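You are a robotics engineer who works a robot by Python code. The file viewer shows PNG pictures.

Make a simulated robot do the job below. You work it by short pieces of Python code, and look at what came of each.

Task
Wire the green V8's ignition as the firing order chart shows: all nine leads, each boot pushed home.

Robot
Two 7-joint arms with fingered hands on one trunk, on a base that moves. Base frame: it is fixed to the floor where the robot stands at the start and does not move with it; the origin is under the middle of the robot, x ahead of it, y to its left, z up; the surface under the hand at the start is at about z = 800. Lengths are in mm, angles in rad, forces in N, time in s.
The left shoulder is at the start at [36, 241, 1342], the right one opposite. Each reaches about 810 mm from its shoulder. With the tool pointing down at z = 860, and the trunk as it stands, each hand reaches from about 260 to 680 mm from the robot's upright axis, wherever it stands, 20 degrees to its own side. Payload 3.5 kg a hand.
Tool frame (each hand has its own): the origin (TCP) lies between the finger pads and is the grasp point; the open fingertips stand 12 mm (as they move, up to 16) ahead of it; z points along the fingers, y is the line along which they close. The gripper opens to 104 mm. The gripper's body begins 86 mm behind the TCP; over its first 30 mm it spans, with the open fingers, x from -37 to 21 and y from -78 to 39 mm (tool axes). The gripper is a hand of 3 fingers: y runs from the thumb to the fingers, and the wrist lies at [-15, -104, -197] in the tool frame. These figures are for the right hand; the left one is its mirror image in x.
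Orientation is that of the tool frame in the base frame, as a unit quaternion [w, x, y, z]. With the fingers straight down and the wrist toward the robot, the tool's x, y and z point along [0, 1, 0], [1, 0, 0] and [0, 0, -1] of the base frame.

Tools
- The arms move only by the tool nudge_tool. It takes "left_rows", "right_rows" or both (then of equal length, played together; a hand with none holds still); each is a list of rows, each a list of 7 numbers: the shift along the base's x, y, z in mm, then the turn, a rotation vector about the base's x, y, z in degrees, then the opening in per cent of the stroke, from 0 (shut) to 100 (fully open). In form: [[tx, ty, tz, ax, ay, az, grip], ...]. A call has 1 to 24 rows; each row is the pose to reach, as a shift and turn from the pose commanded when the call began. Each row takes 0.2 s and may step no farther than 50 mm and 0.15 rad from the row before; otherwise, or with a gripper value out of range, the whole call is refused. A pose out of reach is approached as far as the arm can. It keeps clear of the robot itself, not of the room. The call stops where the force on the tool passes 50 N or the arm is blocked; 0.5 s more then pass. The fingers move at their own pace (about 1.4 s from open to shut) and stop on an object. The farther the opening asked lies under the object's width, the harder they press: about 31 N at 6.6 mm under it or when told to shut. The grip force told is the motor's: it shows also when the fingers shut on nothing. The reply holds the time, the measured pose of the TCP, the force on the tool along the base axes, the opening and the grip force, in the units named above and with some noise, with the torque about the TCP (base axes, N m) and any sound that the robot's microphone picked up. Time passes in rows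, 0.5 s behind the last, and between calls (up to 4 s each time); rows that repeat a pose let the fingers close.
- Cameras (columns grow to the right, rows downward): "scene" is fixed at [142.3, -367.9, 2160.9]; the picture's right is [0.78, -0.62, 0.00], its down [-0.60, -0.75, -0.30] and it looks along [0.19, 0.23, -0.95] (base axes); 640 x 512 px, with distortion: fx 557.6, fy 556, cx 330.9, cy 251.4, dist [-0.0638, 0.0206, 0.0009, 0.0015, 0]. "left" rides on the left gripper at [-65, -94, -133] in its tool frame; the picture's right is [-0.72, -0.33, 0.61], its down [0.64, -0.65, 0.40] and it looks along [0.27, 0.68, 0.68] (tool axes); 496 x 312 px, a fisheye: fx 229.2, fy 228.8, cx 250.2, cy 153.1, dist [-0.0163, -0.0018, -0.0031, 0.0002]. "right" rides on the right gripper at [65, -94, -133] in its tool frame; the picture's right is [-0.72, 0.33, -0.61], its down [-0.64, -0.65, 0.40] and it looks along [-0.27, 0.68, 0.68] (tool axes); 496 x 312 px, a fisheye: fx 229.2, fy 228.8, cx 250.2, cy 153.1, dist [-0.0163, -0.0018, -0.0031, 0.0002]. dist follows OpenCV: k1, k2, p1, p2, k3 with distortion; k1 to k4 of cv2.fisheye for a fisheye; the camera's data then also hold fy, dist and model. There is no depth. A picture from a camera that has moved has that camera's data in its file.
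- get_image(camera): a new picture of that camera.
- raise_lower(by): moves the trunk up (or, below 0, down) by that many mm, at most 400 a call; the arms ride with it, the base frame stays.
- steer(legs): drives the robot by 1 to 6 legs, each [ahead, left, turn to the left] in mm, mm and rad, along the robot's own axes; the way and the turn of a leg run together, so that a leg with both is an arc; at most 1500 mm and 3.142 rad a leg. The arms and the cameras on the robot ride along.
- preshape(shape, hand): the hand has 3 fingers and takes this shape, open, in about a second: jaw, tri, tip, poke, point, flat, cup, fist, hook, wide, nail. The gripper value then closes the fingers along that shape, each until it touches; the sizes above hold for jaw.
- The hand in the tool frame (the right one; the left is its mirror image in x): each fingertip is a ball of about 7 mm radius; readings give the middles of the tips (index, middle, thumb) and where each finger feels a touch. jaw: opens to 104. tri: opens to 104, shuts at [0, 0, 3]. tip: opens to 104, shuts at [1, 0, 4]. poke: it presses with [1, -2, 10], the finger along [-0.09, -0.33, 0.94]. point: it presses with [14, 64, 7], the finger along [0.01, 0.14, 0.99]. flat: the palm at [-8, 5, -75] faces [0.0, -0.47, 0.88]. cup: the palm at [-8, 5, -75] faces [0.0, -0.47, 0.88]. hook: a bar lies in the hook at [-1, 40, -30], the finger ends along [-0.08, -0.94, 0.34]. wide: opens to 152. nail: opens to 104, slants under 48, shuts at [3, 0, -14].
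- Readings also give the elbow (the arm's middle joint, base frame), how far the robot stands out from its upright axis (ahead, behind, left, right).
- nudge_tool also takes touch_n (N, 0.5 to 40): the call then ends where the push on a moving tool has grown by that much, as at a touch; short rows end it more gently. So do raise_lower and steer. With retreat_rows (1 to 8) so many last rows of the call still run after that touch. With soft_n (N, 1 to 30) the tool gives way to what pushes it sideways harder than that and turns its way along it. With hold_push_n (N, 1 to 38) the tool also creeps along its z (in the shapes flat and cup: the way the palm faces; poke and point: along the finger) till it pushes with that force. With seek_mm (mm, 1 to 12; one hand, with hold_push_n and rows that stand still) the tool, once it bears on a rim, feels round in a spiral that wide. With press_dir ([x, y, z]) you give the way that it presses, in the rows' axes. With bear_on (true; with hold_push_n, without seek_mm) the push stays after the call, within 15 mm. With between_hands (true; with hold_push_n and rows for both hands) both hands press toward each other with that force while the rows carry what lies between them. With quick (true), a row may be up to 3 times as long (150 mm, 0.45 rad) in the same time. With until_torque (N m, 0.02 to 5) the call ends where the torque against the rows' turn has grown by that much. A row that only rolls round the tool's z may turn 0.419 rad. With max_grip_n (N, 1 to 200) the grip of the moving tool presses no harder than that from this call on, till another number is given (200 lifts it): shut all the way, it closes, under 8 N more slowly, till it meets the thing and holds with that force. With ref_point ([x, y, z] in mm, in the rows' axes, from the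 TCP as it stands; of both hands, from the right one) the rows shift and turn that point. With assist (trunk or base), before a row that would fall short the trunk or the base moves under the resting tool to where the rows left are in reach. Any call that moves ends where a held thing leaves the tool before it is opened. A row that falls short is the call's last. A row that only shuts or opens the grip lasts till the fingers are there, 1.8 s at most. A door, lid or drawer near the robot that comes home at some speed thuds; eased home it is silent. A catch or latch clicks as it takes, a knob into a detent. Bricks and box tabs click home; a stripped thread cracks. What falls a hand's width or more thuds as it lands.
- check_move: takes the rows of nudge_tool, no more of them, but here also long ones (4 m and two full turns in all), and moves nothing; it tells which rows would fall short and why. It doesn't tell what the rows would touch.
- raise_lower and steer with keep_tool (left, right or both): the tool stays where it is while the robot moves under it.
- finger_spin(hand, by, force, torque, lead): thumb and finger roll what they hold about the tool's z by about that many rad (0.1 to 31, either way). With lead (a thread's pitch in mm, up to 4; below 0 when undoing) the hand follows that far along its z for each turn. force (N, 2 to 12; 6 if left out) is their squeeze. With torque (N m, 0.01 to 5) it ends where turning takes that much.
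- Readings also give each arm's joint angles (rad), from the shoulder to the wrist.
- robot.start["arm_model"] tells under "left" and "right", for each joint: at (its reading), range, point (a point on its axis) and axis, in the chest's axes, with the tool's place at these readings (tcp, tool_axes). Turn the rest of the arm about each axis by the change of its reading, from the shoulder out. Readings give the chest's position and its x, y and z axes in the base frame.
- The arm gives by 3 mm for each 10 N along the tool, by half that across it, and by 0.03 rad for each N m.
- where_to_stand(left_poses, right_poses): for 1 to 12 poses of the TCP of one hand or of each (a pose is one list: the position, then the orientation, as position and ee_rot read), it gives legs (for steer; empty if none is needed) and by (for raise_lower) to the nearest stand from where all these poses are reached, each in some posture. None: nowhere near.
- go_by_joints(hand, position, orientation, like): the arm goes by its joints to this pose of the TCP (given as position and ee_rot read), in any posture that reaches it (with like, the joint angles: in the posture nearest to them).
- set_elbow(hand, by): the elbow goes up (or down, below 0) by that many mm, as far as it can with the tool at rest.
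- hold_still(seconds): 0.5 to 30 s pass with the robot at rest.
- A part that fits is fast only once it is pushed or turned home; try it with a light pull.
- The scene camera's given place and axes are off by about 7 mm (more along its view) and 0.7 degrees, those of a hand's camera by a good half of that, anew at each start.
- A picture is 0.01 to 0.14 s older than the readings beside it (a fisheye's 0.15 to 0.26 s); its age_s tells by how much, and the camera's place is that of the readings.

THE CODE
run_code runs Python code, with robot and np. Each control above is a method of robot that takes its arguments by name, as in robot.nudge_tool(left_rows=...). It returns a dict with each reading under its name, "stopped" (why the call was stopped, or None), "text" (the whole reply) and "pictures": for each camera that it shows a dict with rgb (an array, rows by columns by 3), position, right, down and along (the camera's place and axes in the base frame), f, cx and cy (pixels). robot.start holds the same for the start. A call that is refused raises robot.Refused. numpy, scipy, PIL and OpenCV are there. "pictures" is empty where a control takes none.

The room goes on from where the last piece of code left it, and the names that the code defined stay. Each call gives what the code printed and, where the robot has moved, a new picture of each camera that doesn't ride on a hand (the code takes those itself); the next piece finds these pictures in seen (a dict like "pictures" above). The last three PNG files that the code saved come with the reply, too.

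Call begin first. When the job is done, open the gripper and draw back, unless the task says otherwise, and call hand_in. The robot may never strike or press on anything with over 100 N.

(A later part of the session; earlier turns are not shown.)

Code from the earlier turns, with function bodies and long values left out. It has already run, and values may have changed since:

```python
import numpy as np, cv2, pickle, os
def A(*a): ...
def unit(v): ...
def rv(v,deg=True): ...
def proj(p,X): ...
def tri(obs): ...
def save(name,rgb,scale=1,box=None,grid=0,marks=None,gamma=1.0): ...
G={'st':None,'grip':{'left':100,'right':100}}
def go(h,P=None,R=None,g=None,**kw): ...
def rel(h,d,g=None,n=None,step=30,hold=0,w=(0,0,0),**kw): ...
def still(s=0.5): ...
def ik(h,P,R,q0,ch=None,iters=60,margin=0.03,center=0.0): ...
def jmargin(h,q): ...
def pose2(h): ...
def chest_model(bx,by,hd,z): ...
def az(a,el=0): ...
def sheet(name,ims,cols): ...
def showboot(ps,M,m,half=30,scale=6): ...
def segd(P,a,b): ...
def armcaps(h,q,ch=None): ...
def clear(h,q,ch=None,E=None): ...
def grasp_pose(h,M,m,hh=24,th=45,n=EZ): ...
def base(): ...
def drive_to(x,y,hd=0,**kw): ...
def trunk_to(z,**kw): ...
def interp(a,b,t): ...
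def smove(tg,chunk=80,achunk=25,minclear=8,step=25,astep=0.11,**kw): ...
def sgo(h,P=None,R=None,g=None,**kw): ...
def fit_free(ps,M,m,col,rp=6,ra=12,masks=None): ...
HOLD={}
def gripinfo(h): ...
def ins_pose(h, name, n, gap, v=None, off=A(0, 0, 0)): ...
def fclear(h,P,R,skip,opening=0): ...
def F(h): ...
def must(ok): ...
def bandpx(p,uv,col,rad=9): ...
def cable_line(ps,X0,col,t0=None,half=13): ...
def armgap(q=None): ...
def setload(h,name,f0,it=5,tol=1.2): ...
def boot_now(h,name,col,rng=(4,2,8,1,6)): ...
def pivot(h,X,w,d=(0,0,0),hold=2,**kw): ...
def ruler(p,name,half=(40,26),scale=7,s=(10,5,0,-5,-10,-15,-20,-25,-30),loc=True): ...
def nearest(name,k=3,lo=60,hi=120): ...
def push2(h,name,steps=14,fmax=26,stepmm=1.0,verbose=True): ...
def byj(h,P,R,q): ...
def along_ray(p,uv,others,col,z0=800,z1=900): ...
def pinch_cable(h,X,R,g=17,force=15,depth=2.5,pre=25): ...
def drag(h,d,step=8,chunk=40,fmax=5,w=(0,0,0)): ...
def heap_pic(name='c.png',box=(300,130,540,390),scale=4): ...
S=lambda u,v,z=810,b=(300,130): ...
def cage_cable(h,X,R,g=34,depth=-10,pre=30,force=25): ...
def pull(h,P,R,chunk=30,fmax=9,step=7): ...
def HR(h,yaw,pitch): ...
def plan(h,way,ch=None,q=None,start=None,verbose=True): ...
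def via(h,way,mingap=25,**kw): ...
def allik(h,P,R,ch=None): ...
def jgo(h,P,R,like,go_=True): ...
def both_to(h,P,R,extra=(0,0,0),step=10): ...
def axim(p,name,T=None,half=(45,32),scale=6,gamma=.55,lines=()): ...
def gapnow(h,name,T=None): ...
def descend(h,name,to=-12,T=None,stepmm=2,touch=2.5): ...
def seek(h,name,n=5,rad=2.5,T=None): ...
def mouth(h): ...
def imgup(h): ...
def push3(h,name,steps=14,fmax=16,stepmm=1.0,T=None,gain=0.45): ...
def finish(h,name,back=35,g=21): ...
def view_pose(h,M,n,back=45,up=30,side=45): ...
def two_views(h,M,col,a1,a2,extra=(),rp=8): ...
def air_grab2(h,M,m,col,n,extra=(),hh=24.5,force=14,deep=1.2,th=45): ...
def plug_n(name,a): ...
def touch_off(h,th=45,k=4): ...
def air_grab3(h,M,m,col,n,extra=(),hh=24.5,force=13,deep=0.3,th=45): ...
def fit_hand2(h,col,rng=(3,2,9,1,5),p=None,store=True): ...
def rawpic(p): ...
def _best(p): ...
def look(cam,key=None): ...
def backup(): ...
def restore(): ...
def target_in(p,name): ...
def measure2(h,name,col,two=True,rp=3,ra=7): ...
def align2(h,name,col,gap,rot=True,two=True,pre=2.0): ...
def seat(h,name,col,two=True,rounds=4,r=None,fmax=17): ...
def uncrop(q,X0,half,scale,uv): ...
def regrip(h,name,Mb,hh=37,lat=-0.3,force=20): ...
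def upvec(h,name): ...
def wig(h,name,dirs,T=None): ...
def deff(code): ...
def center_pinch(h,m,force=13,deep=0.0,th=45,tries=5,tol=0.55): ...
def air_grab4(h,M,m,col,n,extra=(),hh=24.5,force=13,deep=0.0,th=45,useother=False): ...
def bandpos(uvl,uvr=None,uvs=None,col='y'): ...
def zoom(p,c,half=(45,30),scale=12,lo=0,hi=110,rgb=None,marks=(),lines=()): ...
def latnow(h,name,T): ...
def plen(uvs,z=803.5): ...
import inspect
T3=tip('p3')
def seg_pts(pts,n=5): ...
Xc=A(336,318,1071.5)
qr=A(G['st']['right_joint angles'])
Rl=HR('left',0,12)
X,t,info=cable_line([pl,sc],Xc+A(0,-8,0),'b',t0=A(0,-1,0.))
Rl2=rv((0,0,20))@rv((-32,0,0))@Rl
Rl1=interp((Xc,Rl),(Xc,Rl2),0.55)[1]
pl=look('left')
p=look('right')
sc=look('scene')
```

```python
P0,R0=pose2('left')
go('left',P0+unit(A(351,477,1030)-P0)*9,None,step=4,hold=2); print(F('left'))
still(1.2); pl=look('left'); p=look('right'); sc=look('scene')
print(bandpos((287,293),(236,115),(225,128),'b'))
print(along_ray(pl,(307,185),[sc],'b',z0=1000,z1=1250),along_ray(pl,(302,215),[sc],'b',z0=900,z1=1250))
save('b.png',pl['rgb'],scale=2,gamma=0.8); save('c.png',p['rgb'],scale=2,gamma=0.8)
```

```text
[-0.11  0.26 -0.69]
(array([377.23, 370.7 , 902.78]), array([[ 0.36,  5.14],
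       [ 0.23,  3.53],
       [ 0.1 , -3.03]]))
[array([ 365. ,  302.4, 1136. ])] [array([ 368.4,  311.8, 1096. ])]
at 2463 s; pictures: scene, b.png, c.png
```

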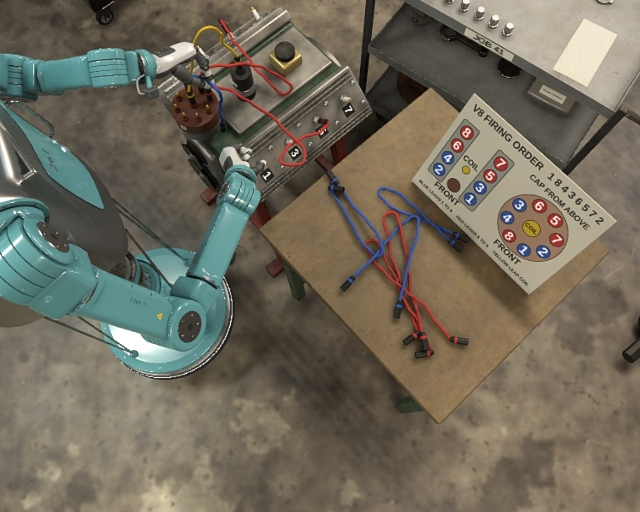

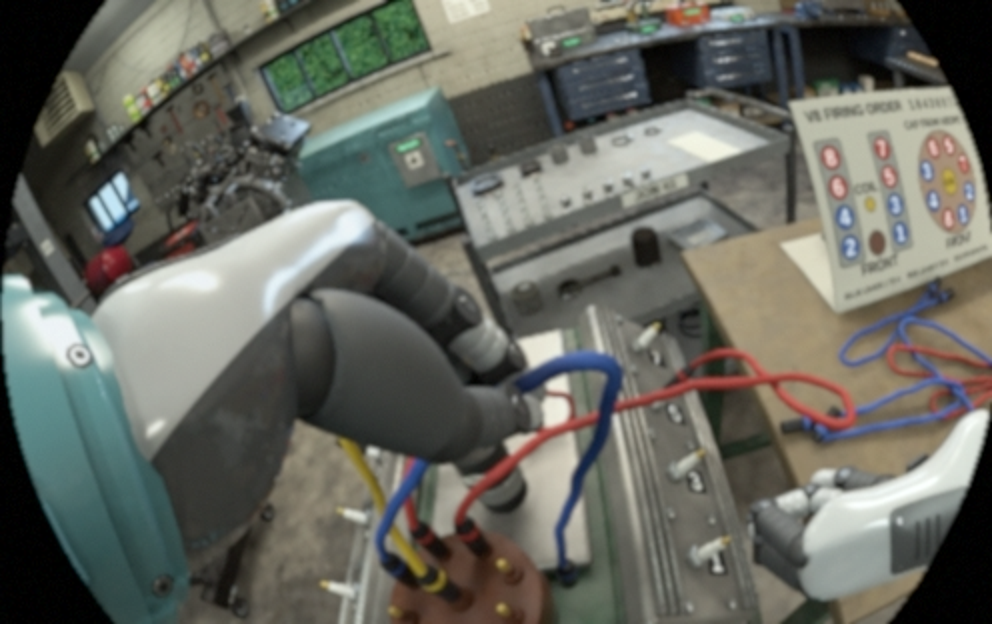

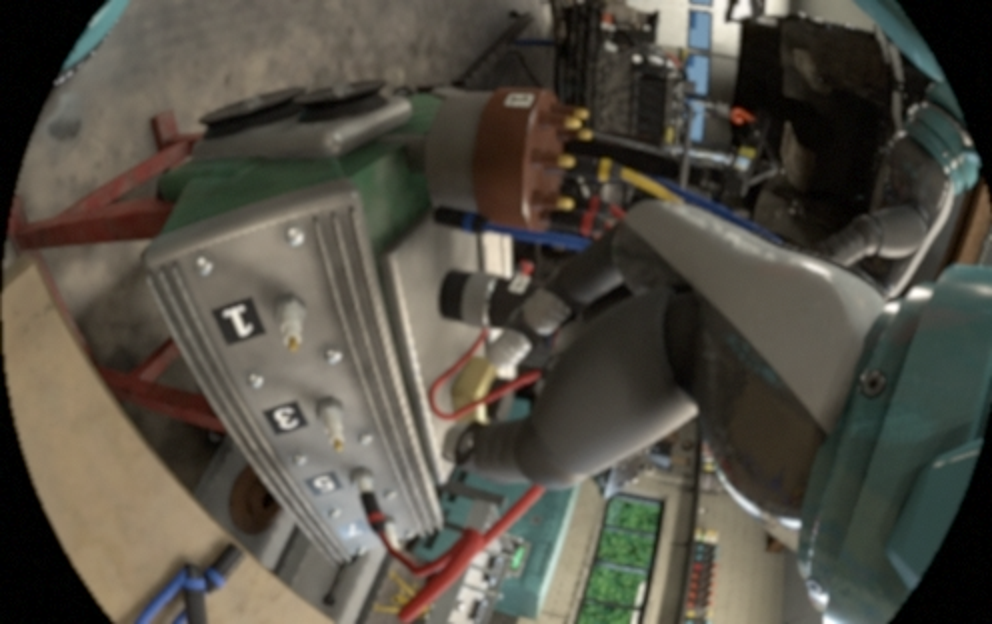

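```python
P0,R0=pose2('left'); print(P0)
Rl3=rv((0,0,24))@rv((-65,0,0))@Rl
P3=A(382,352,1135)
print(np.linalg.norm(P3-A(351,477,1015)),np.linalg.norm(P0-A(351,477,1015)))
ok=plan('left',[(P3,Rl3)])
if ok:
    for f in (0.34,0.67,1):
        Pq,Rq=interp((P0,R0),(P3,Rl3),f)
        go('left',Pq,Rq,step=5,astep=0.05,hold=2); print(F('left').round(1))
        if np.linalg.norm(F('left'))>4: break
still(2); pl=look('left'); p=look('right'); sc=look('scene')
save('b.png',pl['rgb'],scale=2,gamma=0.8); save('c.png',p['rgb'],scale=2,gamma=0.8)
save('a.png',sc['rgb'],scale=4,box=(130,20,350,200),gamma=0.8)
```

```text
[ 362.78  342.14 1133.05]
176.0284067984483 179.61518247480862
left path: margin 0.45 clear 154 armgap 172 [-0.   0.2 -0.5  2.  -0.3 -0.6  1.8]
[0.1 0.2 0.3]
[ 0.  -0.3  0.5]
[-0.1 -0.4  0.9]
at 2471 s; pictures: scene, b.png, c.png, a.png
```

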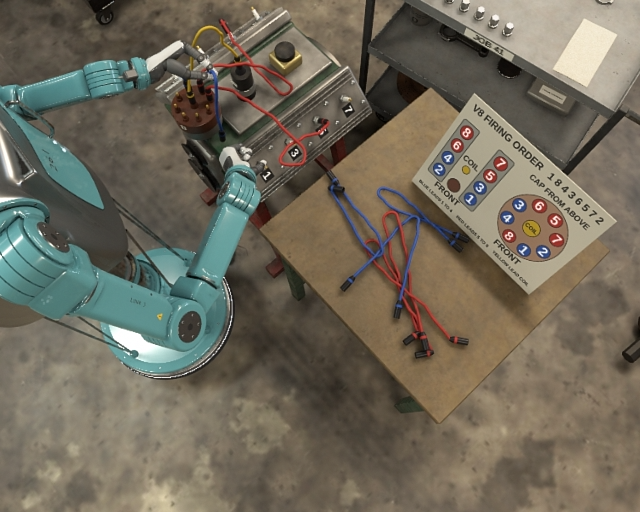

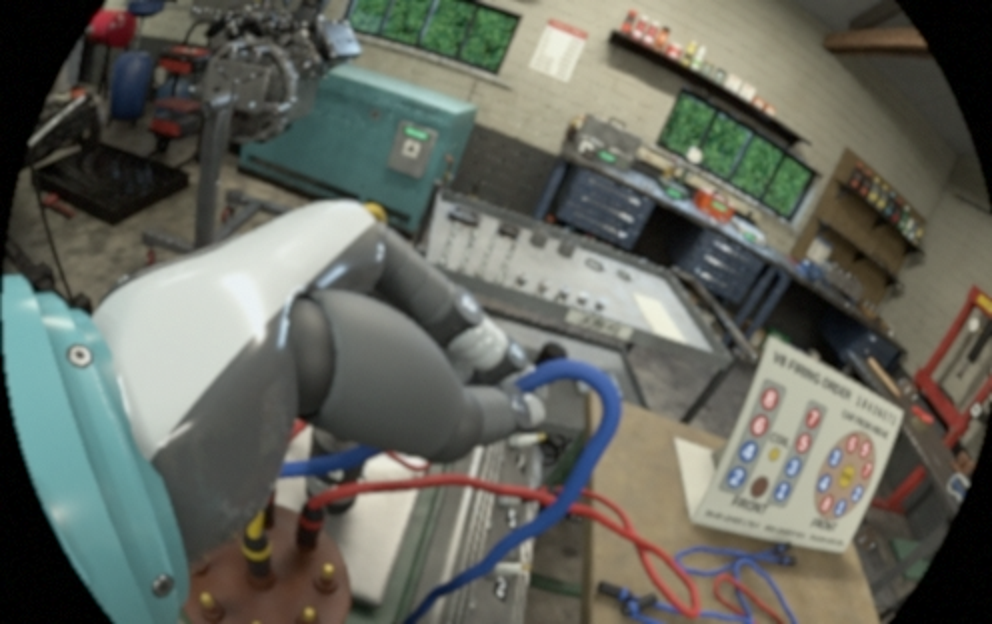

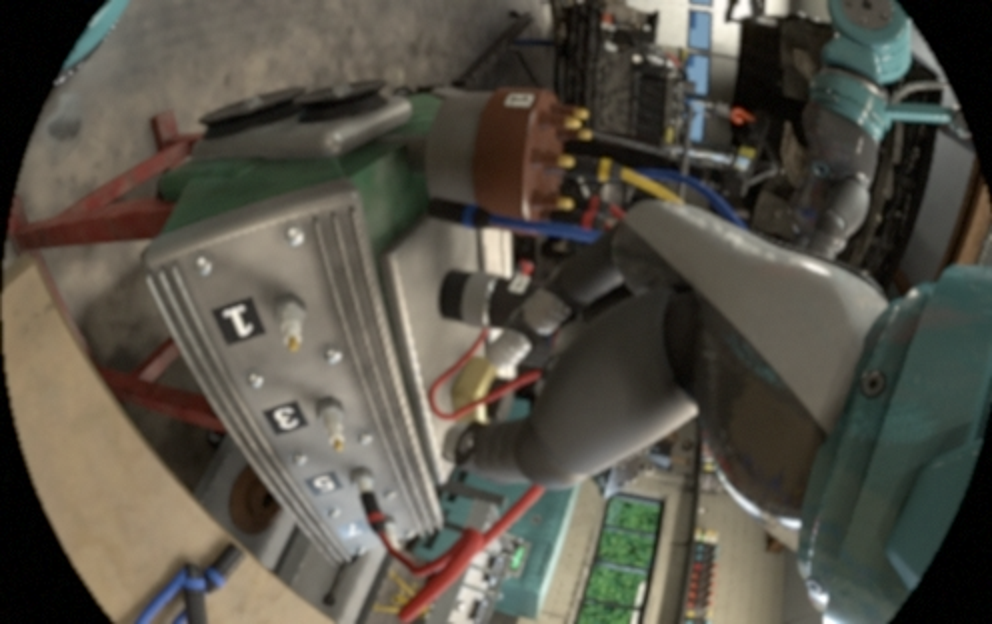

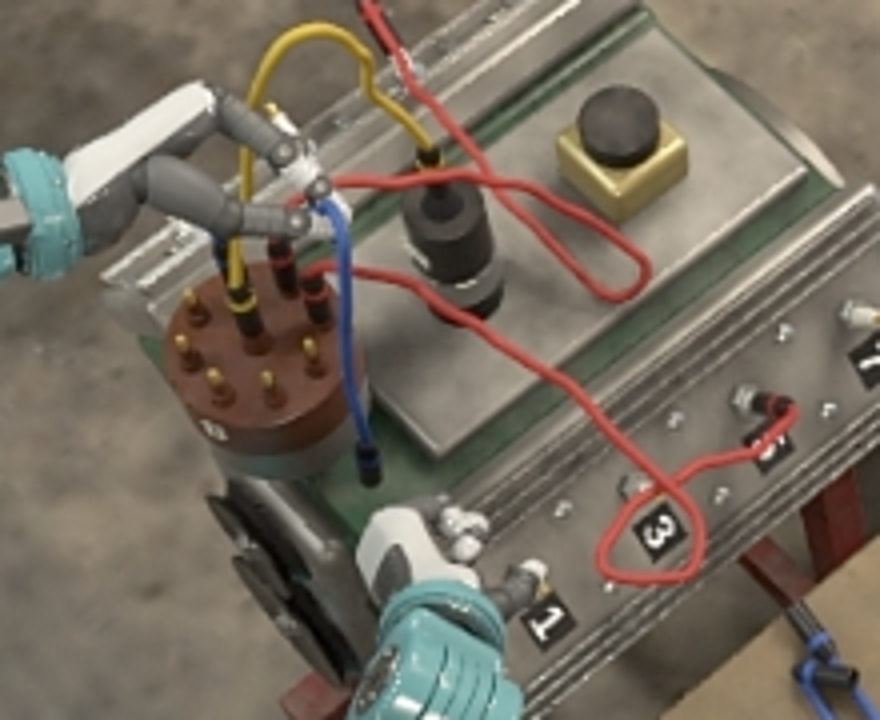

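```python
P0,R0=pose2('left')
cd=unit(-R0[:,0]); print(cd)
P4=A(406,358,1138)
for ang in (55,45,35):
    Rl4=rv(unit(cd+A(0,0,.6))*ang)@R0
    ok=plan('left',[(P4,Rl4)])
    if ok and ok[1]>0.15: break
print(ang,Rl4.round(2))
if ok:
    for f in (0.25,0.5,0.75,1):
        Pq,Rq=interp((P0,R0),(P4,Rl4),f)
        go('left',Pq,Rq,step=5,astep=0.05,hold=2); print(F('left').round(1))
        if np.linalg.norm(F('left'))>4: break
still(2); pl=look('left'); p=look('right'); sc=look('scene')
save('b.png',pl['rgb'],scale=2,gamma=0.8); save('c.png',p['rgb'],scale=2,gamma=0.8)
save('a.png',sc['rgb'],scale=4,box=(130,20,350,200),gamma=0.8)
```

```text
[ 0.18 -0.39  0.9 ]
left path: margin 0.15 clear 155 armgap 53 [ 0.2 -0.2 -0.7  1.3 -1.6 -1.4  2.7]
55 [[-0.27  0.    0.96]
 [ 0.27  0.96  0.07]
 [-0.92  0.28 -0.26]]
[ 0.2 -0.5  0.4]
[ 0.4 -0.6  0.6]
[ 0.2 -0.2  0.8]
[-0.1  0.   0.1]
at 2481 s; pictures: scene, b.png, c.png, a.png
```

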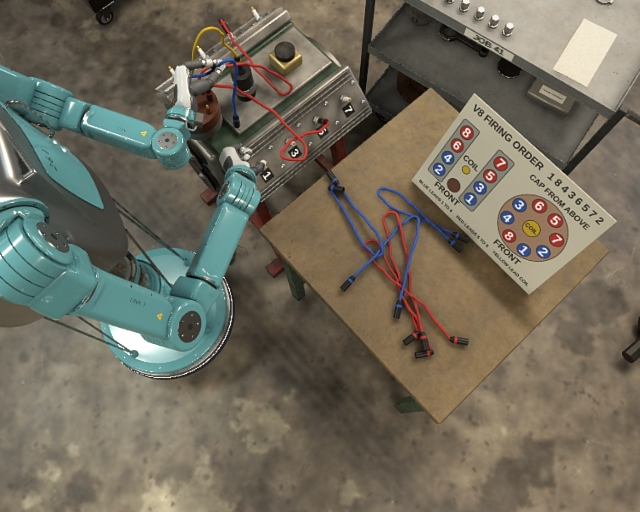

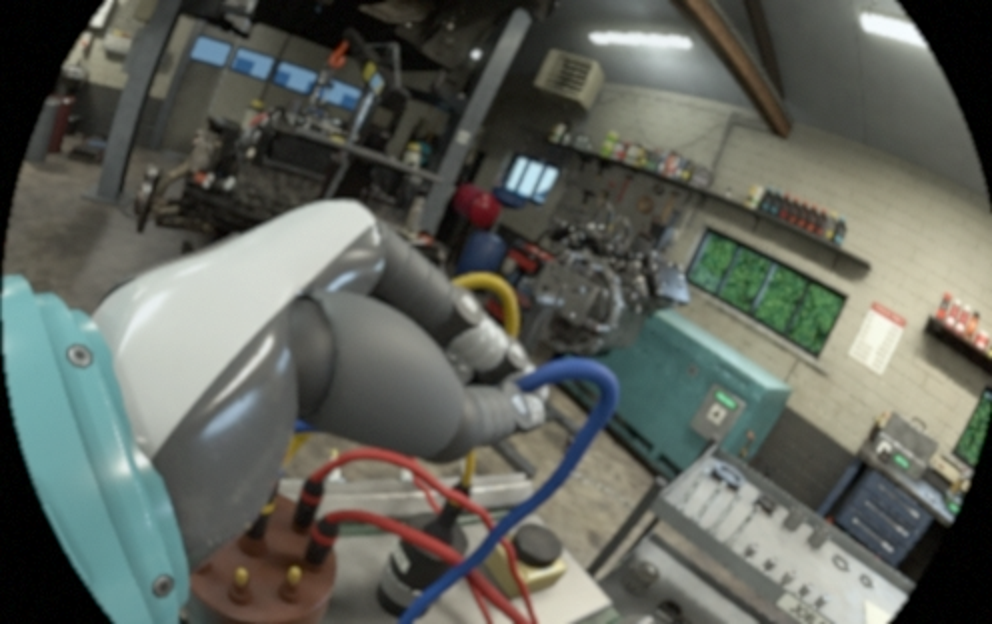

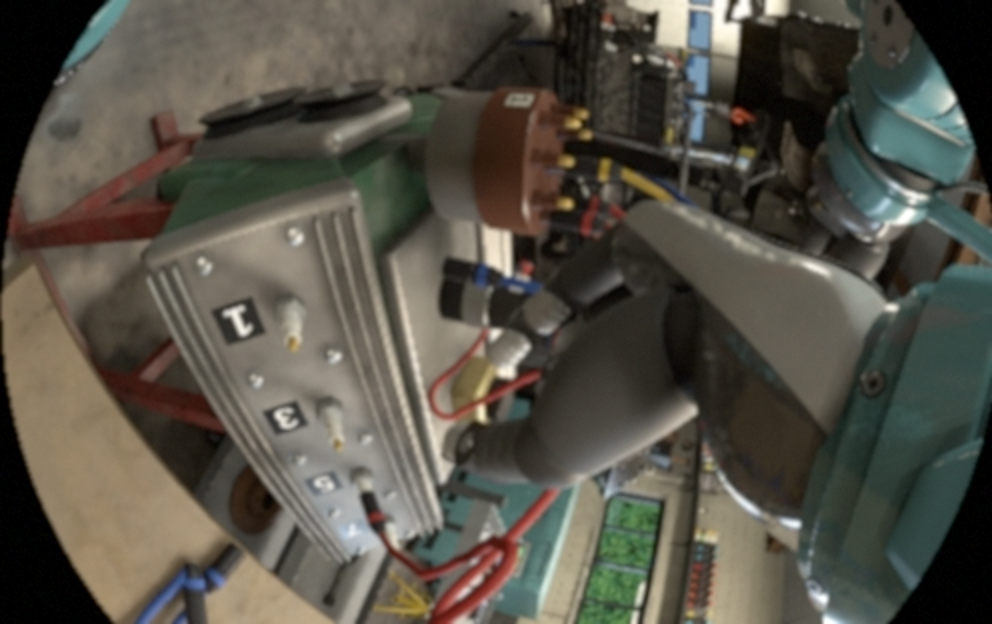

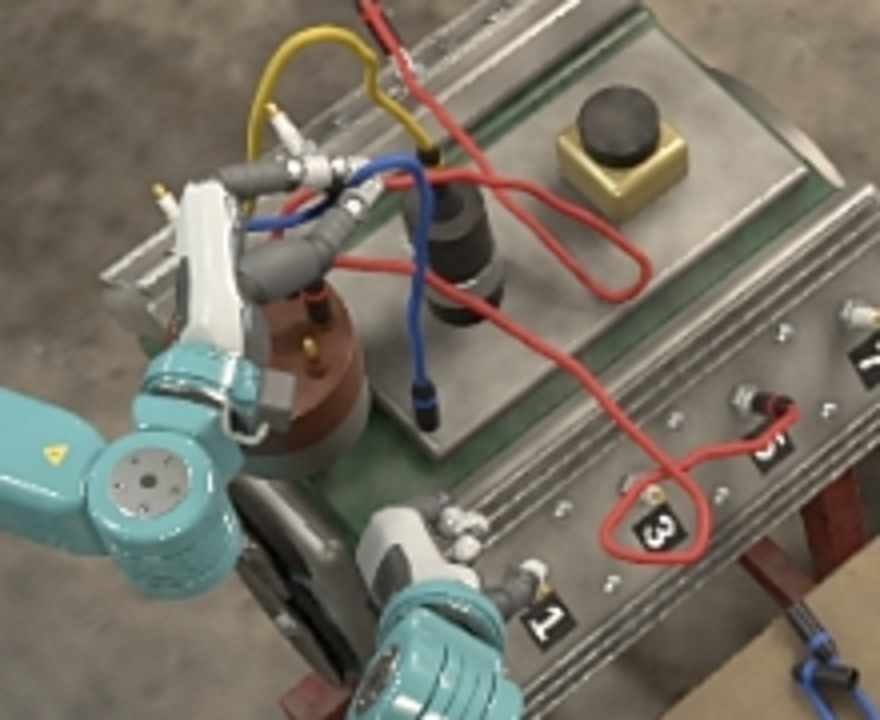

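```python
Xb,res=tri([(p,bandpx(p,(241,137),'b',rad=6)),(sc,bandpx(sc,(236.5,121),'b',rad=3))]) if False else tri([(p,(241,137.5)),(sc,(236.5,121))])
print(Xb.round(1),res.round(1))
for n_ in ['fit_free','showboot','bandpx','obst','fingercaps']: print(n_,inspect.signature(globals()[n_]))
m0=unit(A(-0.15,0.05,-1)); M0=Xb+m0*29
M,m,scv=fit_free([p,sc],M0,m0,'b',rp=8,ra=12); print(M.round(1),m.round(2),scv)
sheet('a.png',[showboot(p,M,m,half=35,scale=6),showboot(sc,M,m,half=21,scale=10)],2)
qr=A(G['st']['right_joint angles'])
for a_ in (210,225,240,255,270):
    P,R=grasp_pose('right',M,m,hh=25,th=42,n=az(a_))
    q,e,er=ik('right',P,R,qr,iters=120,center=0.1)
    print(a_,round(e,1),q.round(1),np.round(np.min(jmargin('right',q)),2),min(clear('right',q).values()),fclear('right',P,R,'none',opening=8),armgap({'right':q}))
```

```text
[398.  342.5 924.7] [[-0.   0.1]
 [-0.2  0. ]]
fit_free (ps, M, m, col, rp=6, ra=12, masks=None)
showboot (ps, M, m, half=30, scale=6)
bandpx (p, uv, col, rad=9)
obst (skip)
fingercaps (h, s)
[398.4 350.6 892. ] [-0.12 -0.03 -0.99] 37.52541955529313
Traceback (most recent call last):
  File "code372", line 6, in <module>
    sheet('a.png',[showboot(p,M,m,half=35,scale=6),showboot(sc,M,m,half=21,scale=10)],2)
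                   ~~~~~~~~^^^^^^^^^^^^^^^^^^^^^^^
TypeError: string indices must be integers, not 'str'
at 2481 s; pictures: none, as the robot has not moved
```

```python
im=showboot([p,sc],M,m,half=30,scale=7); sheet('a.png',im,2)
qr=A(G['st']['right_joint angles'])
for a_ in (210,225,240,255,270):
    P,R=grasp_pose('right',M,m,hh=25,th=42,n=az(a_))
    q,e,er=ik('right',P,R,qr,iters=120,center=0.1)
    print(a_,round(e,1),q.round(1),np.round(np.min(jmargin('right',q)),2),min(clear('right',q).values()),fclear('right',P,R,'none',opening=8),armgap({'right':q}))
```

```text
210 0.1 [ 0.8 -0.2 -0.7  0.3  1.6 -0.8 -2.6] 0.25 23 (13.7, 'c7') (6, 'fore', 'fore')
225 41.2 [ 0.9 -0.2 -0.8  0.1  1.7 -1.1 -2.8] 0.03 35 (23.0, 'c7') (-6, 'cam', 'fore')
240 72.8 [ 0.9 -0.2 -0.9  0.1  1.7 -1.3 -2.9] 0.07 64 (32.7, 'c7') (-4, 'cam', 'fore')
255 83.4 [ 0.8  0.  -1.1  0.6  1.7 -1.3 -2.8] 0.22 80 (39.8, 'c7') (19, 'cam', 'fore')
270 65.3 [ 0.9 -0.1 -1.2  0.3  1.7 -1.3 -3. ] 0.03 90 (46.8, 'c7') (2, 'cam', 'fore')
at 2481 s; pictures: a.png
```

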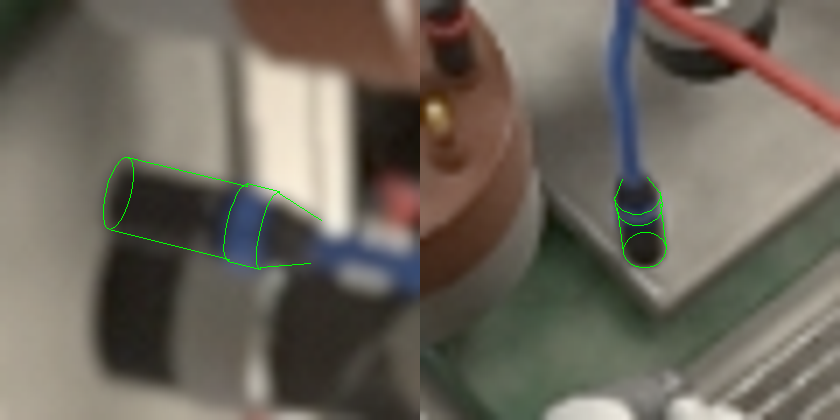

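```python
ql=A(G['st']['left_joint angles']); qr=A(G['st']['right_joint angles'])
axc=unit(cd+A(0,0,.6)); res_=[]
qlref=A(-0.,0.2,-0.5,2.,-0.3,-0.6,1.8)
for bx,by,z in [(-30,240,1400),(-30,300,1400),(-60,240,1400),(-60,300,1400),(0,260,1400),(-30,260,1450)]:
    ch=chest_model(bx,by,0,z)
    for ang in (0,15,30):
        Rl_=rv(axc*ang)@Rl3
        q1,e1,_=ik('left',A(412,358,1137),Rl_,qlref,ch=ch,iters=80,center=0.1)
        if e1>2: continue
        for a_ in (215,230,245):
            P,R=grasp_pose('right',A(396,352,886),unit(A(-0.1,0,-1)),hh=25,th=42,n=az(a_))
            q,e,er=ik('right',P,R,qr,ch=ch,iters=80,center=0.1)
            if e>2: continue
            cl=armcaps('left',q1,ch); cr=armcaps('right',q,ch)
            gap=min(segd(np.linspace(a1,b1,12),a2,b2).min()-r1-r2 for (a1,b1,r1) in cl.values() for (a2,b2,r2) in cr.values())
            res_.append((bx,by,z,ang,a_,round(float(np.min(jmargin('left',q1))),2),round(float(np.min(jmargin('right',q))),2),round(gap),min(clear('right',q,ch).values())))
for r_ in res_:
    if r_[5]>0.15 and r_[6]>0.25 and r_[7]>25: print(r_)
```

```text
(-30, 240, 1400, 0, 215, 0.25, 0.45, 148, 24)
(-30, 240, 1400, 0, 230, 0.25, 0.33, 154, 34)
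(-30, 240, 1400, 15, 215, 0.27, 0.45, 131, 24)
(-30, 240, 1400, 15, 230, 0.27, 0.33, 141, 34)
(-30, 240, 1400, 30, 215, 0.38, 0.45, 107, 24)
(-30, 240, 1400, 30, 230, 0.38, 0.33, 127, 34)
(-30, 300, 1400, 0, 215, 0.3, 0.6, 148, 24)
(-30, 300, 1400, 0, 230, 0.3, 0.51, 154, 34)
(-30, 300, 1400, 15, 215, 0.36, 0.6, 131, 24)
(-30, 300, 1400, 15, 230, 0.36, 0.51, 141, 34)
(-30, 300, 1400, 30, 215, 0.41, 0.6, 107, 24)
(-30, 300, 1400, 30, 230, 0.41, 0.51, 127, 34)
(-60, 240, 1400, 0, 215, 0.34, 0.37, 148, 24)
(-60, 240, 1400, 15, 215, 0.35, 0.37, 131, 24)
(-60, 240, 1400, 30, 215, 0.45, 0.37, 107, 24)
(-60, 300, 1400, 0, 215, 0.38, 0.53, 148, 24)
(-60, 300, 1400, 0, 230, 0.38, 0.4, 154, 34)
(-60, 300, 1400, 15, 215, 0.44, 0.53, 131, 24)
(-60, 300, 1400, 15, 230, 0.44, 0.4, 141, 34)
(-60, 300, 1400, 30, 215, 0.39, 0.53, 107, 24)
(-60, 300, 1400, 30, 230, 0.39, 0.4, 117, 34)
(0, 260, 1400, 0, 215, 0.18, 0.56, 148, 24)
(0, 260, 1400, 0, 230, 0.18, 0.49, 154, 34)
(0, 260, 1400, 0, 245, 0.18, 0.32, 161, 45)
(0, 260, 1400, 15, 215, 0.22, 0.56, 131, 24)
(0, 260, 1400, 15, 230, 0.22, 0.49, 141, 34)
(0, 260, 1400, 15, 245, 0.22, 0.32, 149, 45)
(0, 260, 1400, 30, 215, 0.35, 0.56, 107, 24)
(0, 260, 1400, 30, 230, 0.35, 0.49, 127, 34)
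(0, 260, 1400, 30, 245, 0.35, 0.32, 134, 45)
(-30, 260, 1450, 0, 215, 0.42, 0.37, 148, 24)
(-30, 260, 1450, 15, 215, 0.46, 0.37, 131, 24)
(-30, 260, 1450, 30, 215, 0.45, 0.37, 107, 24)
at 2481 s; pictures: none, as the robot has not moved
```

```python
Rl5=rv(axc*30)@Rl3; P5=A(412,358,1137)
go('left',P5,Rl5,step=5,astep=0.05,hold=2); print(F('left').round(1))
drive_to(-28,290,0,keep_tool='both'); print(F('left').round(1)); trunk_to(1400,keep_tool='both'); print(F('left').round(1),pose2('left')[0],armgap())
P,R=grasp_pose('right',A(396,350,886),unit(A(-0.1,0,-1)),hh=25,th=42,n=az(225))
Pvw=P-R[:,2]*75+R[:,0]*10
via('right',[(Pvw,R)],step=15)
still(2); pl=look('left'); p1_=p; p=look('right'); sc=look('scene')
save('c.png',p['rgb'],scale=2,gamma=0.8)
save('a.png',sc['rgb'],scale=4,box=(130,20,350,200),gamma=0.8)
```

```text
[0.  0.2 0.4]
[-0.3  0.5 -0.1]
[-0.1  0.7  0.8] [ 412.06  355.71 1138.77] (108, 'wrist', 'palm')
right path: margin 0.68 clear 93 armgap 76 [ 0.5  0.3 -0.9  1.4  1.5 -1.  -2. ]
at 2492 s; pictures: scene, c.png, a.png
```

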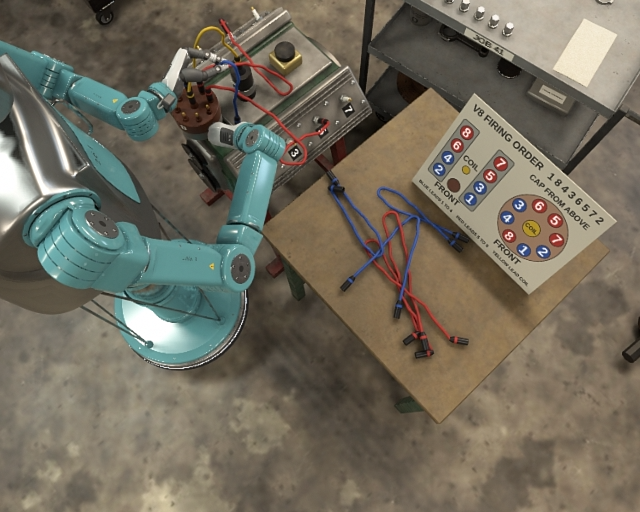

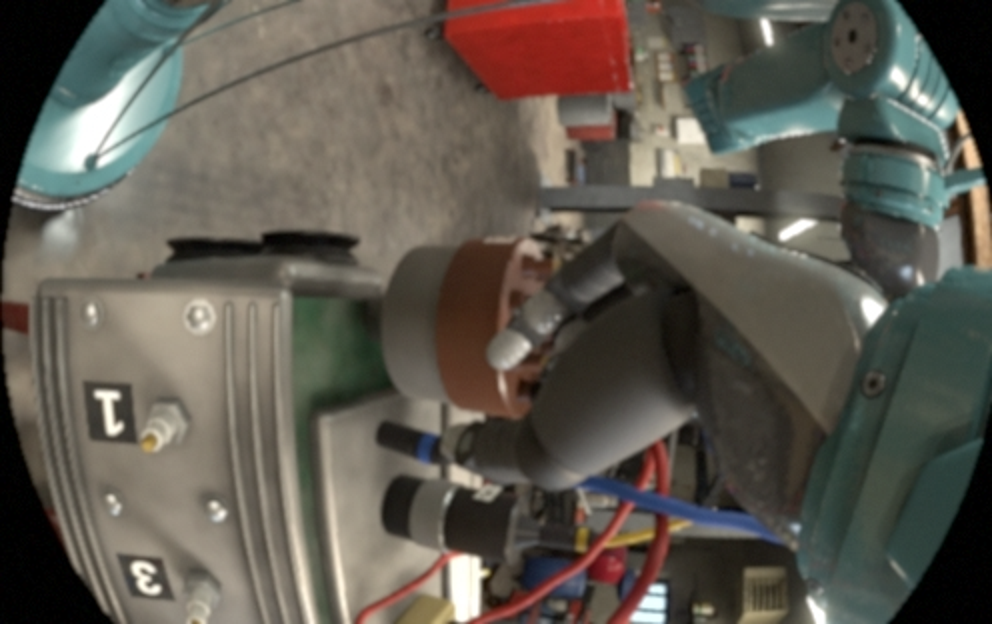

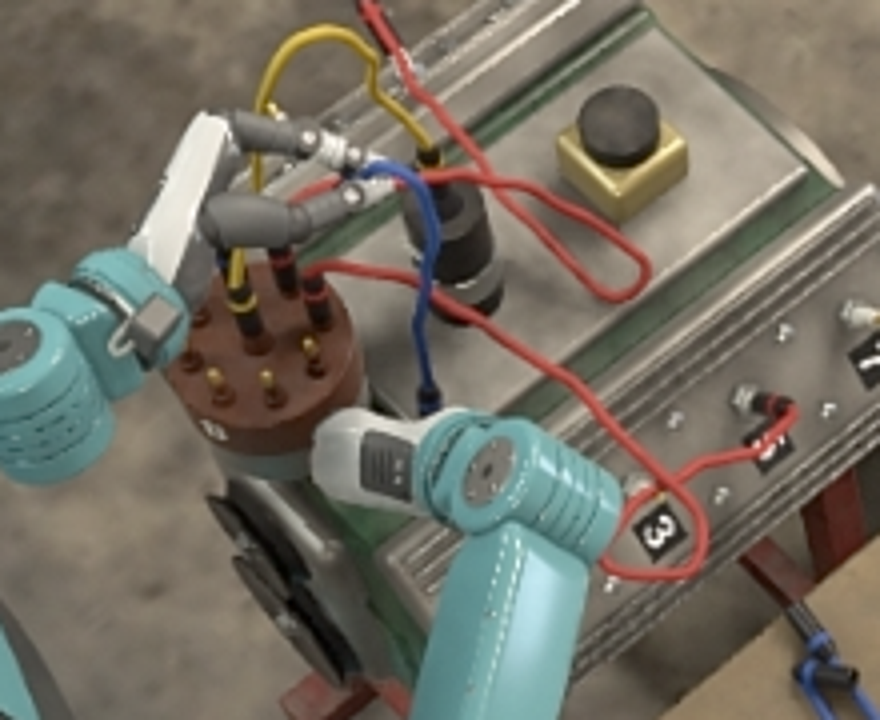

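```python
pa=p
Xb,res=tri([(p,(213,223.5)),(sc,(237,121.3))]); print(Xb.round(1),res.round(1))
P,R=grasp_pose('right',Xb+A(-3,0,-29),unit(A(-0.1,0,-1)),hh=25,th=50,n=az(190))
via('right',[(P-R[:,2]*70+A(0,-35,5),R)],step=15)
still(1.5); pb=look('right'); sc=look('scene')
M,m,scv=fit_free([pa,pb],Xb+A(-3,0,-29),unit(A(-0.1,0,-1)),'b',rp=8,ra=12); print(M.round(1),m.round(2),scv)
sheet('a.png',showboot([pa,pb,sc],M,m,half=30,scale=6),3)
```

```text
[402.1 341.6 922.2] [[ 0.  -0.4]
 [ 1.  -0.4]]
right path: margin 0.62 clear 81 armgap 60 [ 0.1  0.3 -0.8  1.9  0.5 -0.8 -1.2]
[402.  350.7 890. ] [-0.1   0.04 -0.99] 35.11709887898232
at 2496 s; pictures: scene, a.png
```

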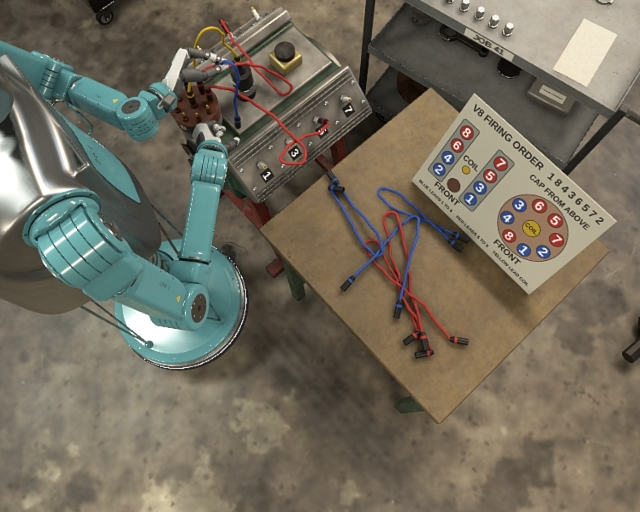

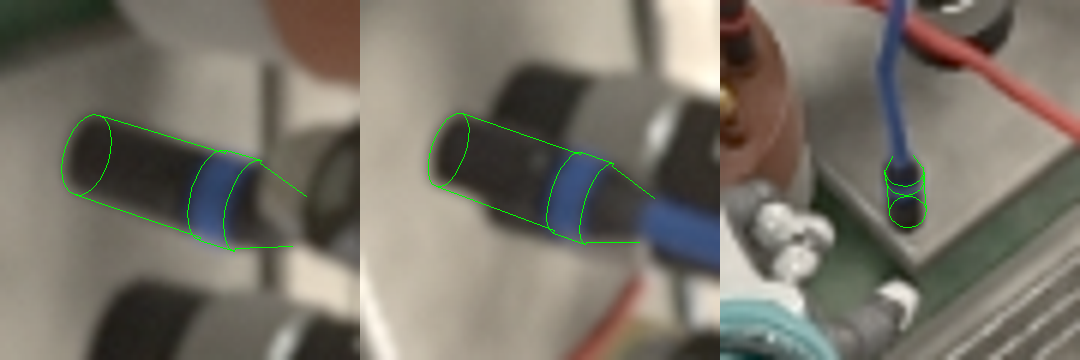

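```python
P,R=grasp_pose('right',M,m,hh=26,th=42,n=az(222))
print(fclear('right',P,R,'none',opening=8))
must(sgo('right',P-R[:,2]*60+A(0,-10,0),R,g=30,step=15))
air_grab4('right',M,m,'b',az(222),extra=[pa,pb],hh=26,force=11,th=42,top=0)
print(HOLD['right'],F('left'),F('right'))
```

```text
(25.0, 'c7')
right path: margin 0.64 clear 60 armgap 111 [ 0.5  0.2 -0.9  1.2  1.5 -1.  -2.2]
boot [401.4 350.9 890. ] (164.5, -82.4) score 33.8 in tool [25.9 -1.3 43.3  0.6  0.9]
4 right w 10.4 gf 4.4 tips [[0.5, 14.1, 5.0], [-8.8, -3.4, -52.3], [-0.4, -13.2, 3.2]] touch [[0.3, 9.3, 3.8], None, [0.7, -7.6, 3.1]]
  touch offset 0.05
8 right w 7.5 gf 8.6 tips [[-0.6, 13.6, 3.5], [-9.6, -2.8, -57.5], [-0.3, -12.5, 4.5]] touch [[0.5, 8.2, 4.2], None, [0.2, -7.1, 4.0]]
11 right w 7.7 gf 10.9 tips [[-0.6, 13.6, 3.5], [-9.4, -2.1, -58.1], [0.4, -12.3, 3.3]] touch [[-0.2, 8.4, 3.8], None, [-0.2, -6.8, 3.4]]
  full: offset 0.01 gf 10.9
right hold [27.2 -0.4 41.1 -0.6  0.1] gf 10.9
[27.16 -0.37 41.05 -0.58  0.15] [-0.66  0.73  0.33] [-0.11 -0.46  0.17]
at 2508 s; pictures: scene, a.png
```

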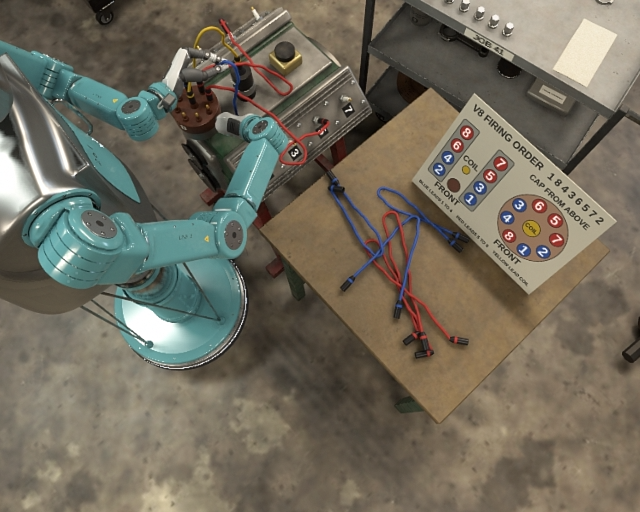

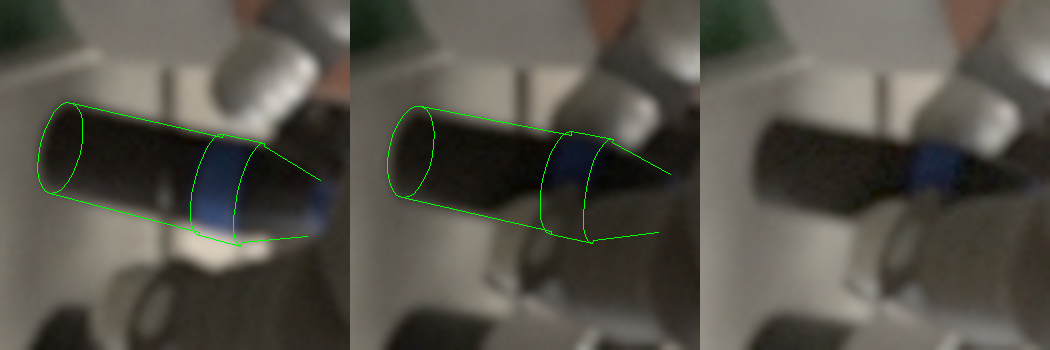

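```python
rel('right',(0,0,0),g=0,hold=1,max_grip_n=9)
deff('''
def tilt_pose(h,name,n,gap,tdir,deg,v=None):
    # insertion pose, tail leaned by deg toward tdir, about the mouth
    P,R=ins_pose(h,name,n,gap,v=v); ax=axis(name); Mo=tip(name)+ax*gap
    Q=rv(unit(np.cross(ax,tdir))*deg)
    return Mo+Q@(P-Mo),Q@R
''')
n3=plug_n('p3',12)
Pt,Rt=tilt_pose('right','p3',n3,13,plug_n('p3',60),14)
_,Rt2=tilt_pose('right','p3',n3,13,plug_n('p3',70),28)
P0,R0=pose2('right')
R1=interp((P0,R0),(P0,Rt2),0.55)[1]
Lw=[(A(410,337,1112),rv((0,0,24))@rv((-42,0,0))@Rl),(A(418,324,1078),rv((0,0,24))@rv((-20,0,0))@Rl)]
Rw=[(A(395,275,940),R1),(A(405,222,915),Rt2),(Pt,Rt)]
print(plan('left',Lw)); print(plan('right',Rw[:2]))
for bx,by,z in [(10,240,1375),(5,260,1390),(10,240,1400)]:
    ch=chest_model(bx,by,0,z)
    ql_,e,_=ik('left',*Lw[1],A(0.1,0.2,-0.7,2.1,-0.3,-1.2,1.1),ch=ch,iters=100,center=0.1)
    qr_,e2,_=ik('right',*ins_pose('right','p3',n3,-18),A(0.6,0.3,-1.5,0.8,0.9,0.7,-0.4),ch=ch,iters=100,center=0.1)
    print(bx,by,z,round(e,1),np.min(jmargin('left',ql_)).round(2),round(e2,1),np.min(jmargin('right',qr_)).round(2))
print(Pt)
```

```text
left path: margin 0.34 clear 161 armgap 87 [ 0.4  0.2 -0.9  2.  -0.3 -1.6  1.5]
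(array([ 0.44,  0.18, -0.95,  1.97, -0.35, -1.61,  1.46]), np.float64(0.3353166792746185), 161, 87)
right path: margin 0.67 clear 63 armgap 119 [ 0.   0.3 -0.6  1.5  1.  -0.2 -1.5]
(array([ 0.01,  0.31, -0.58,  1.55,  0.98, -0.21, -1.52]), np.float64(0.6723109588268141), 63, 119)
10 240 1375 0.0 0.24 0.0 0.65
5 260 1390 0.0 0.33 0.0 0.47
10 240 1400 0.0 0.3 0.4 0.16
[491.44 214.21 880.93]
at 2509 s; pictures: scene
```

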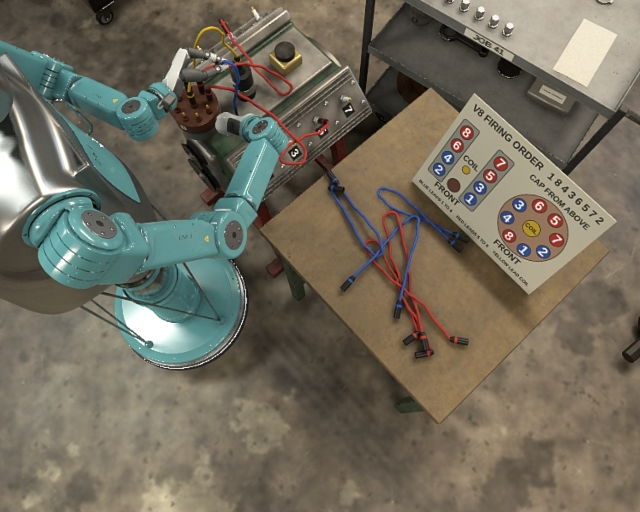

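```python
drive_to(3,260,0,keep_tool='both'); trunk_to(1385,keep_tool='both'); print(base(),F('left').round(1),F('right').round(1))
P0,R0=pose2('right')
go('right',P0+A(-2,-12,18),None,step=8)
must(smove({'left':Lw[0],'right':Rw[0]},step=9,astep=0.07)); print(F('left').round(1),F('right').round(1)); gripinfo('right')
must(smove({'left':Lw[1],'right':Rw[1]},step=9,astep=0.07)); print(F('left').round(1),F('right').round(1)); gripinfo('right')
still(0.5); pl=look('left'); p=look('right')
save('b.png',pl['rgb'],scale=2,gamma=0.8,marks=proj(pl,np.array([T3]))); save('c.png',p['rgb'],scale=2,gamma=0.8)
```

```text
[ -0.6  262.7    0.01] [-0.5 -0.2 -0.6] [-0.3  0.8 -0.1]
[-0.7 -0.3  1.3] [-0.7 -0.6 -1.1]
right w 6.4 gf 9.2 tips [[0.1, 12.8, 4.1], [-9.4, -2.1, -58.1], [0.3, -12.1, 3.3]] touch [[0.5, 8.8, 3.9], None, [0.4, -6.9, 3.0]]
[0.2 1.2 0.7] [ 0.4  0.4 -1. ]
right w 6.4 gf 9.0 tips [[0.1, 12.8, 4.1], [-9.4, -2.1, -58.1], [0.3, -12.1, 3.3]] touch [[-0.1, 8.9, 3.7], None, [0.2, -6.8, 4.1]]
at 2520 s; pictures: scene, b.png, c.png
```

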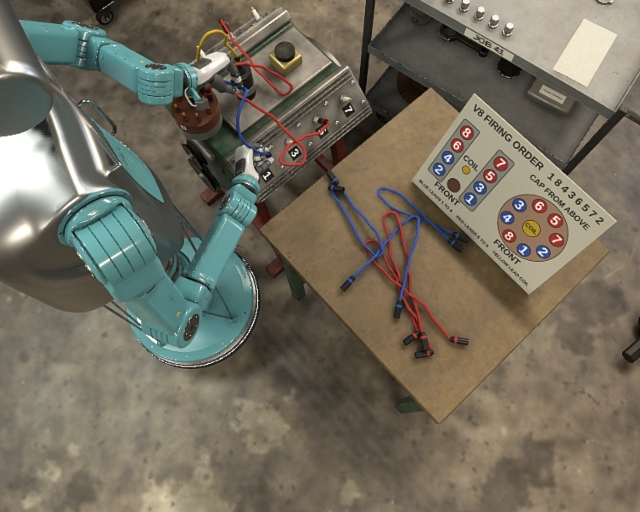

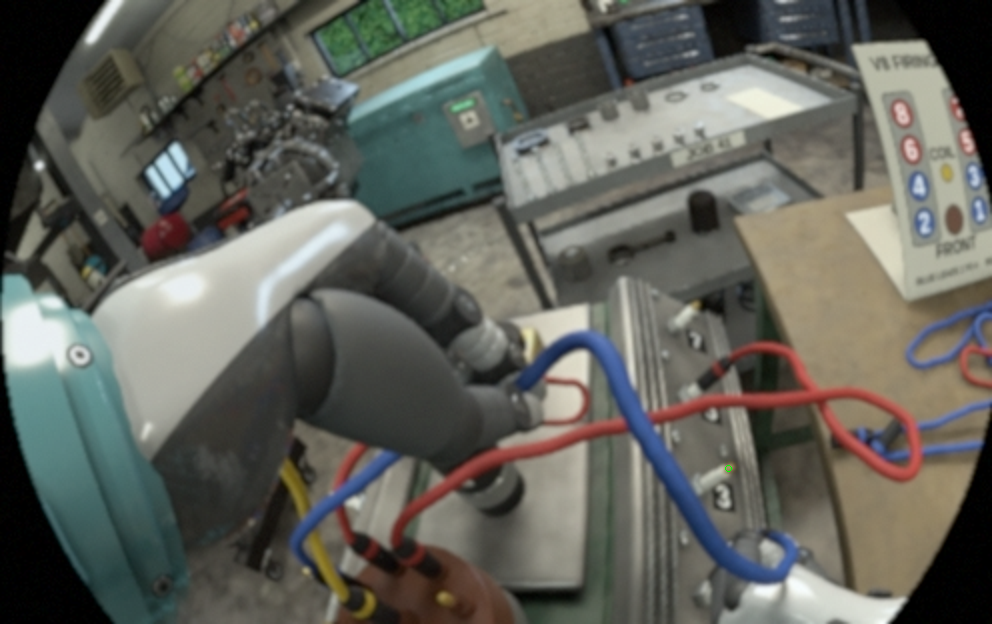

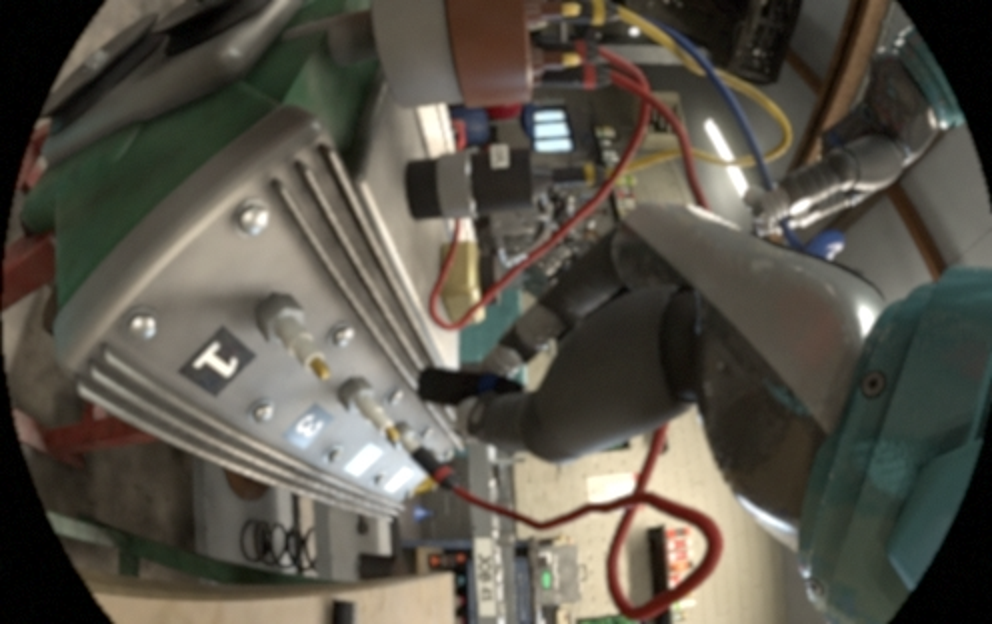

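```python
go('right',Pt+A(-25,-6,10),Rt,step=9,astep=0.06,touch_n=6)
go('right',Pt,Rt,step=6,touch_n=5,hold=1)
gripinfo('right'); print(F('right').round(1),F('left').round(1))
r=measure2('right','p3','b',two=True)
sheet('a.png',r['ims'],2)
save('b.png',r['ps'][1]['rgb'],scale=2,gamma=0.8)
```

```text
right w 6.3 gf 8.9 tips [[0.4, 13.4, 3.6], [-9.4, -2.1, -58.1], [-0.8, -12.0, 3.6]] touch [[0.0, 9.5, 4.2], None, [-1.0, -6.7, 4.3]]
[-0.4 -0.3 -0.4] [-0.6  0.2 -0.3]
hold [27.4 -1.6 33.7 -0.   0.8] score 17 | lat [3.  1.  0.8] gap 14.3 tilt 18.9 [(2, True), (3, True)] sin 0.94 [1.3 1.7 0.7]
at 2526 s; pictures: scene, a.png, b.png
```

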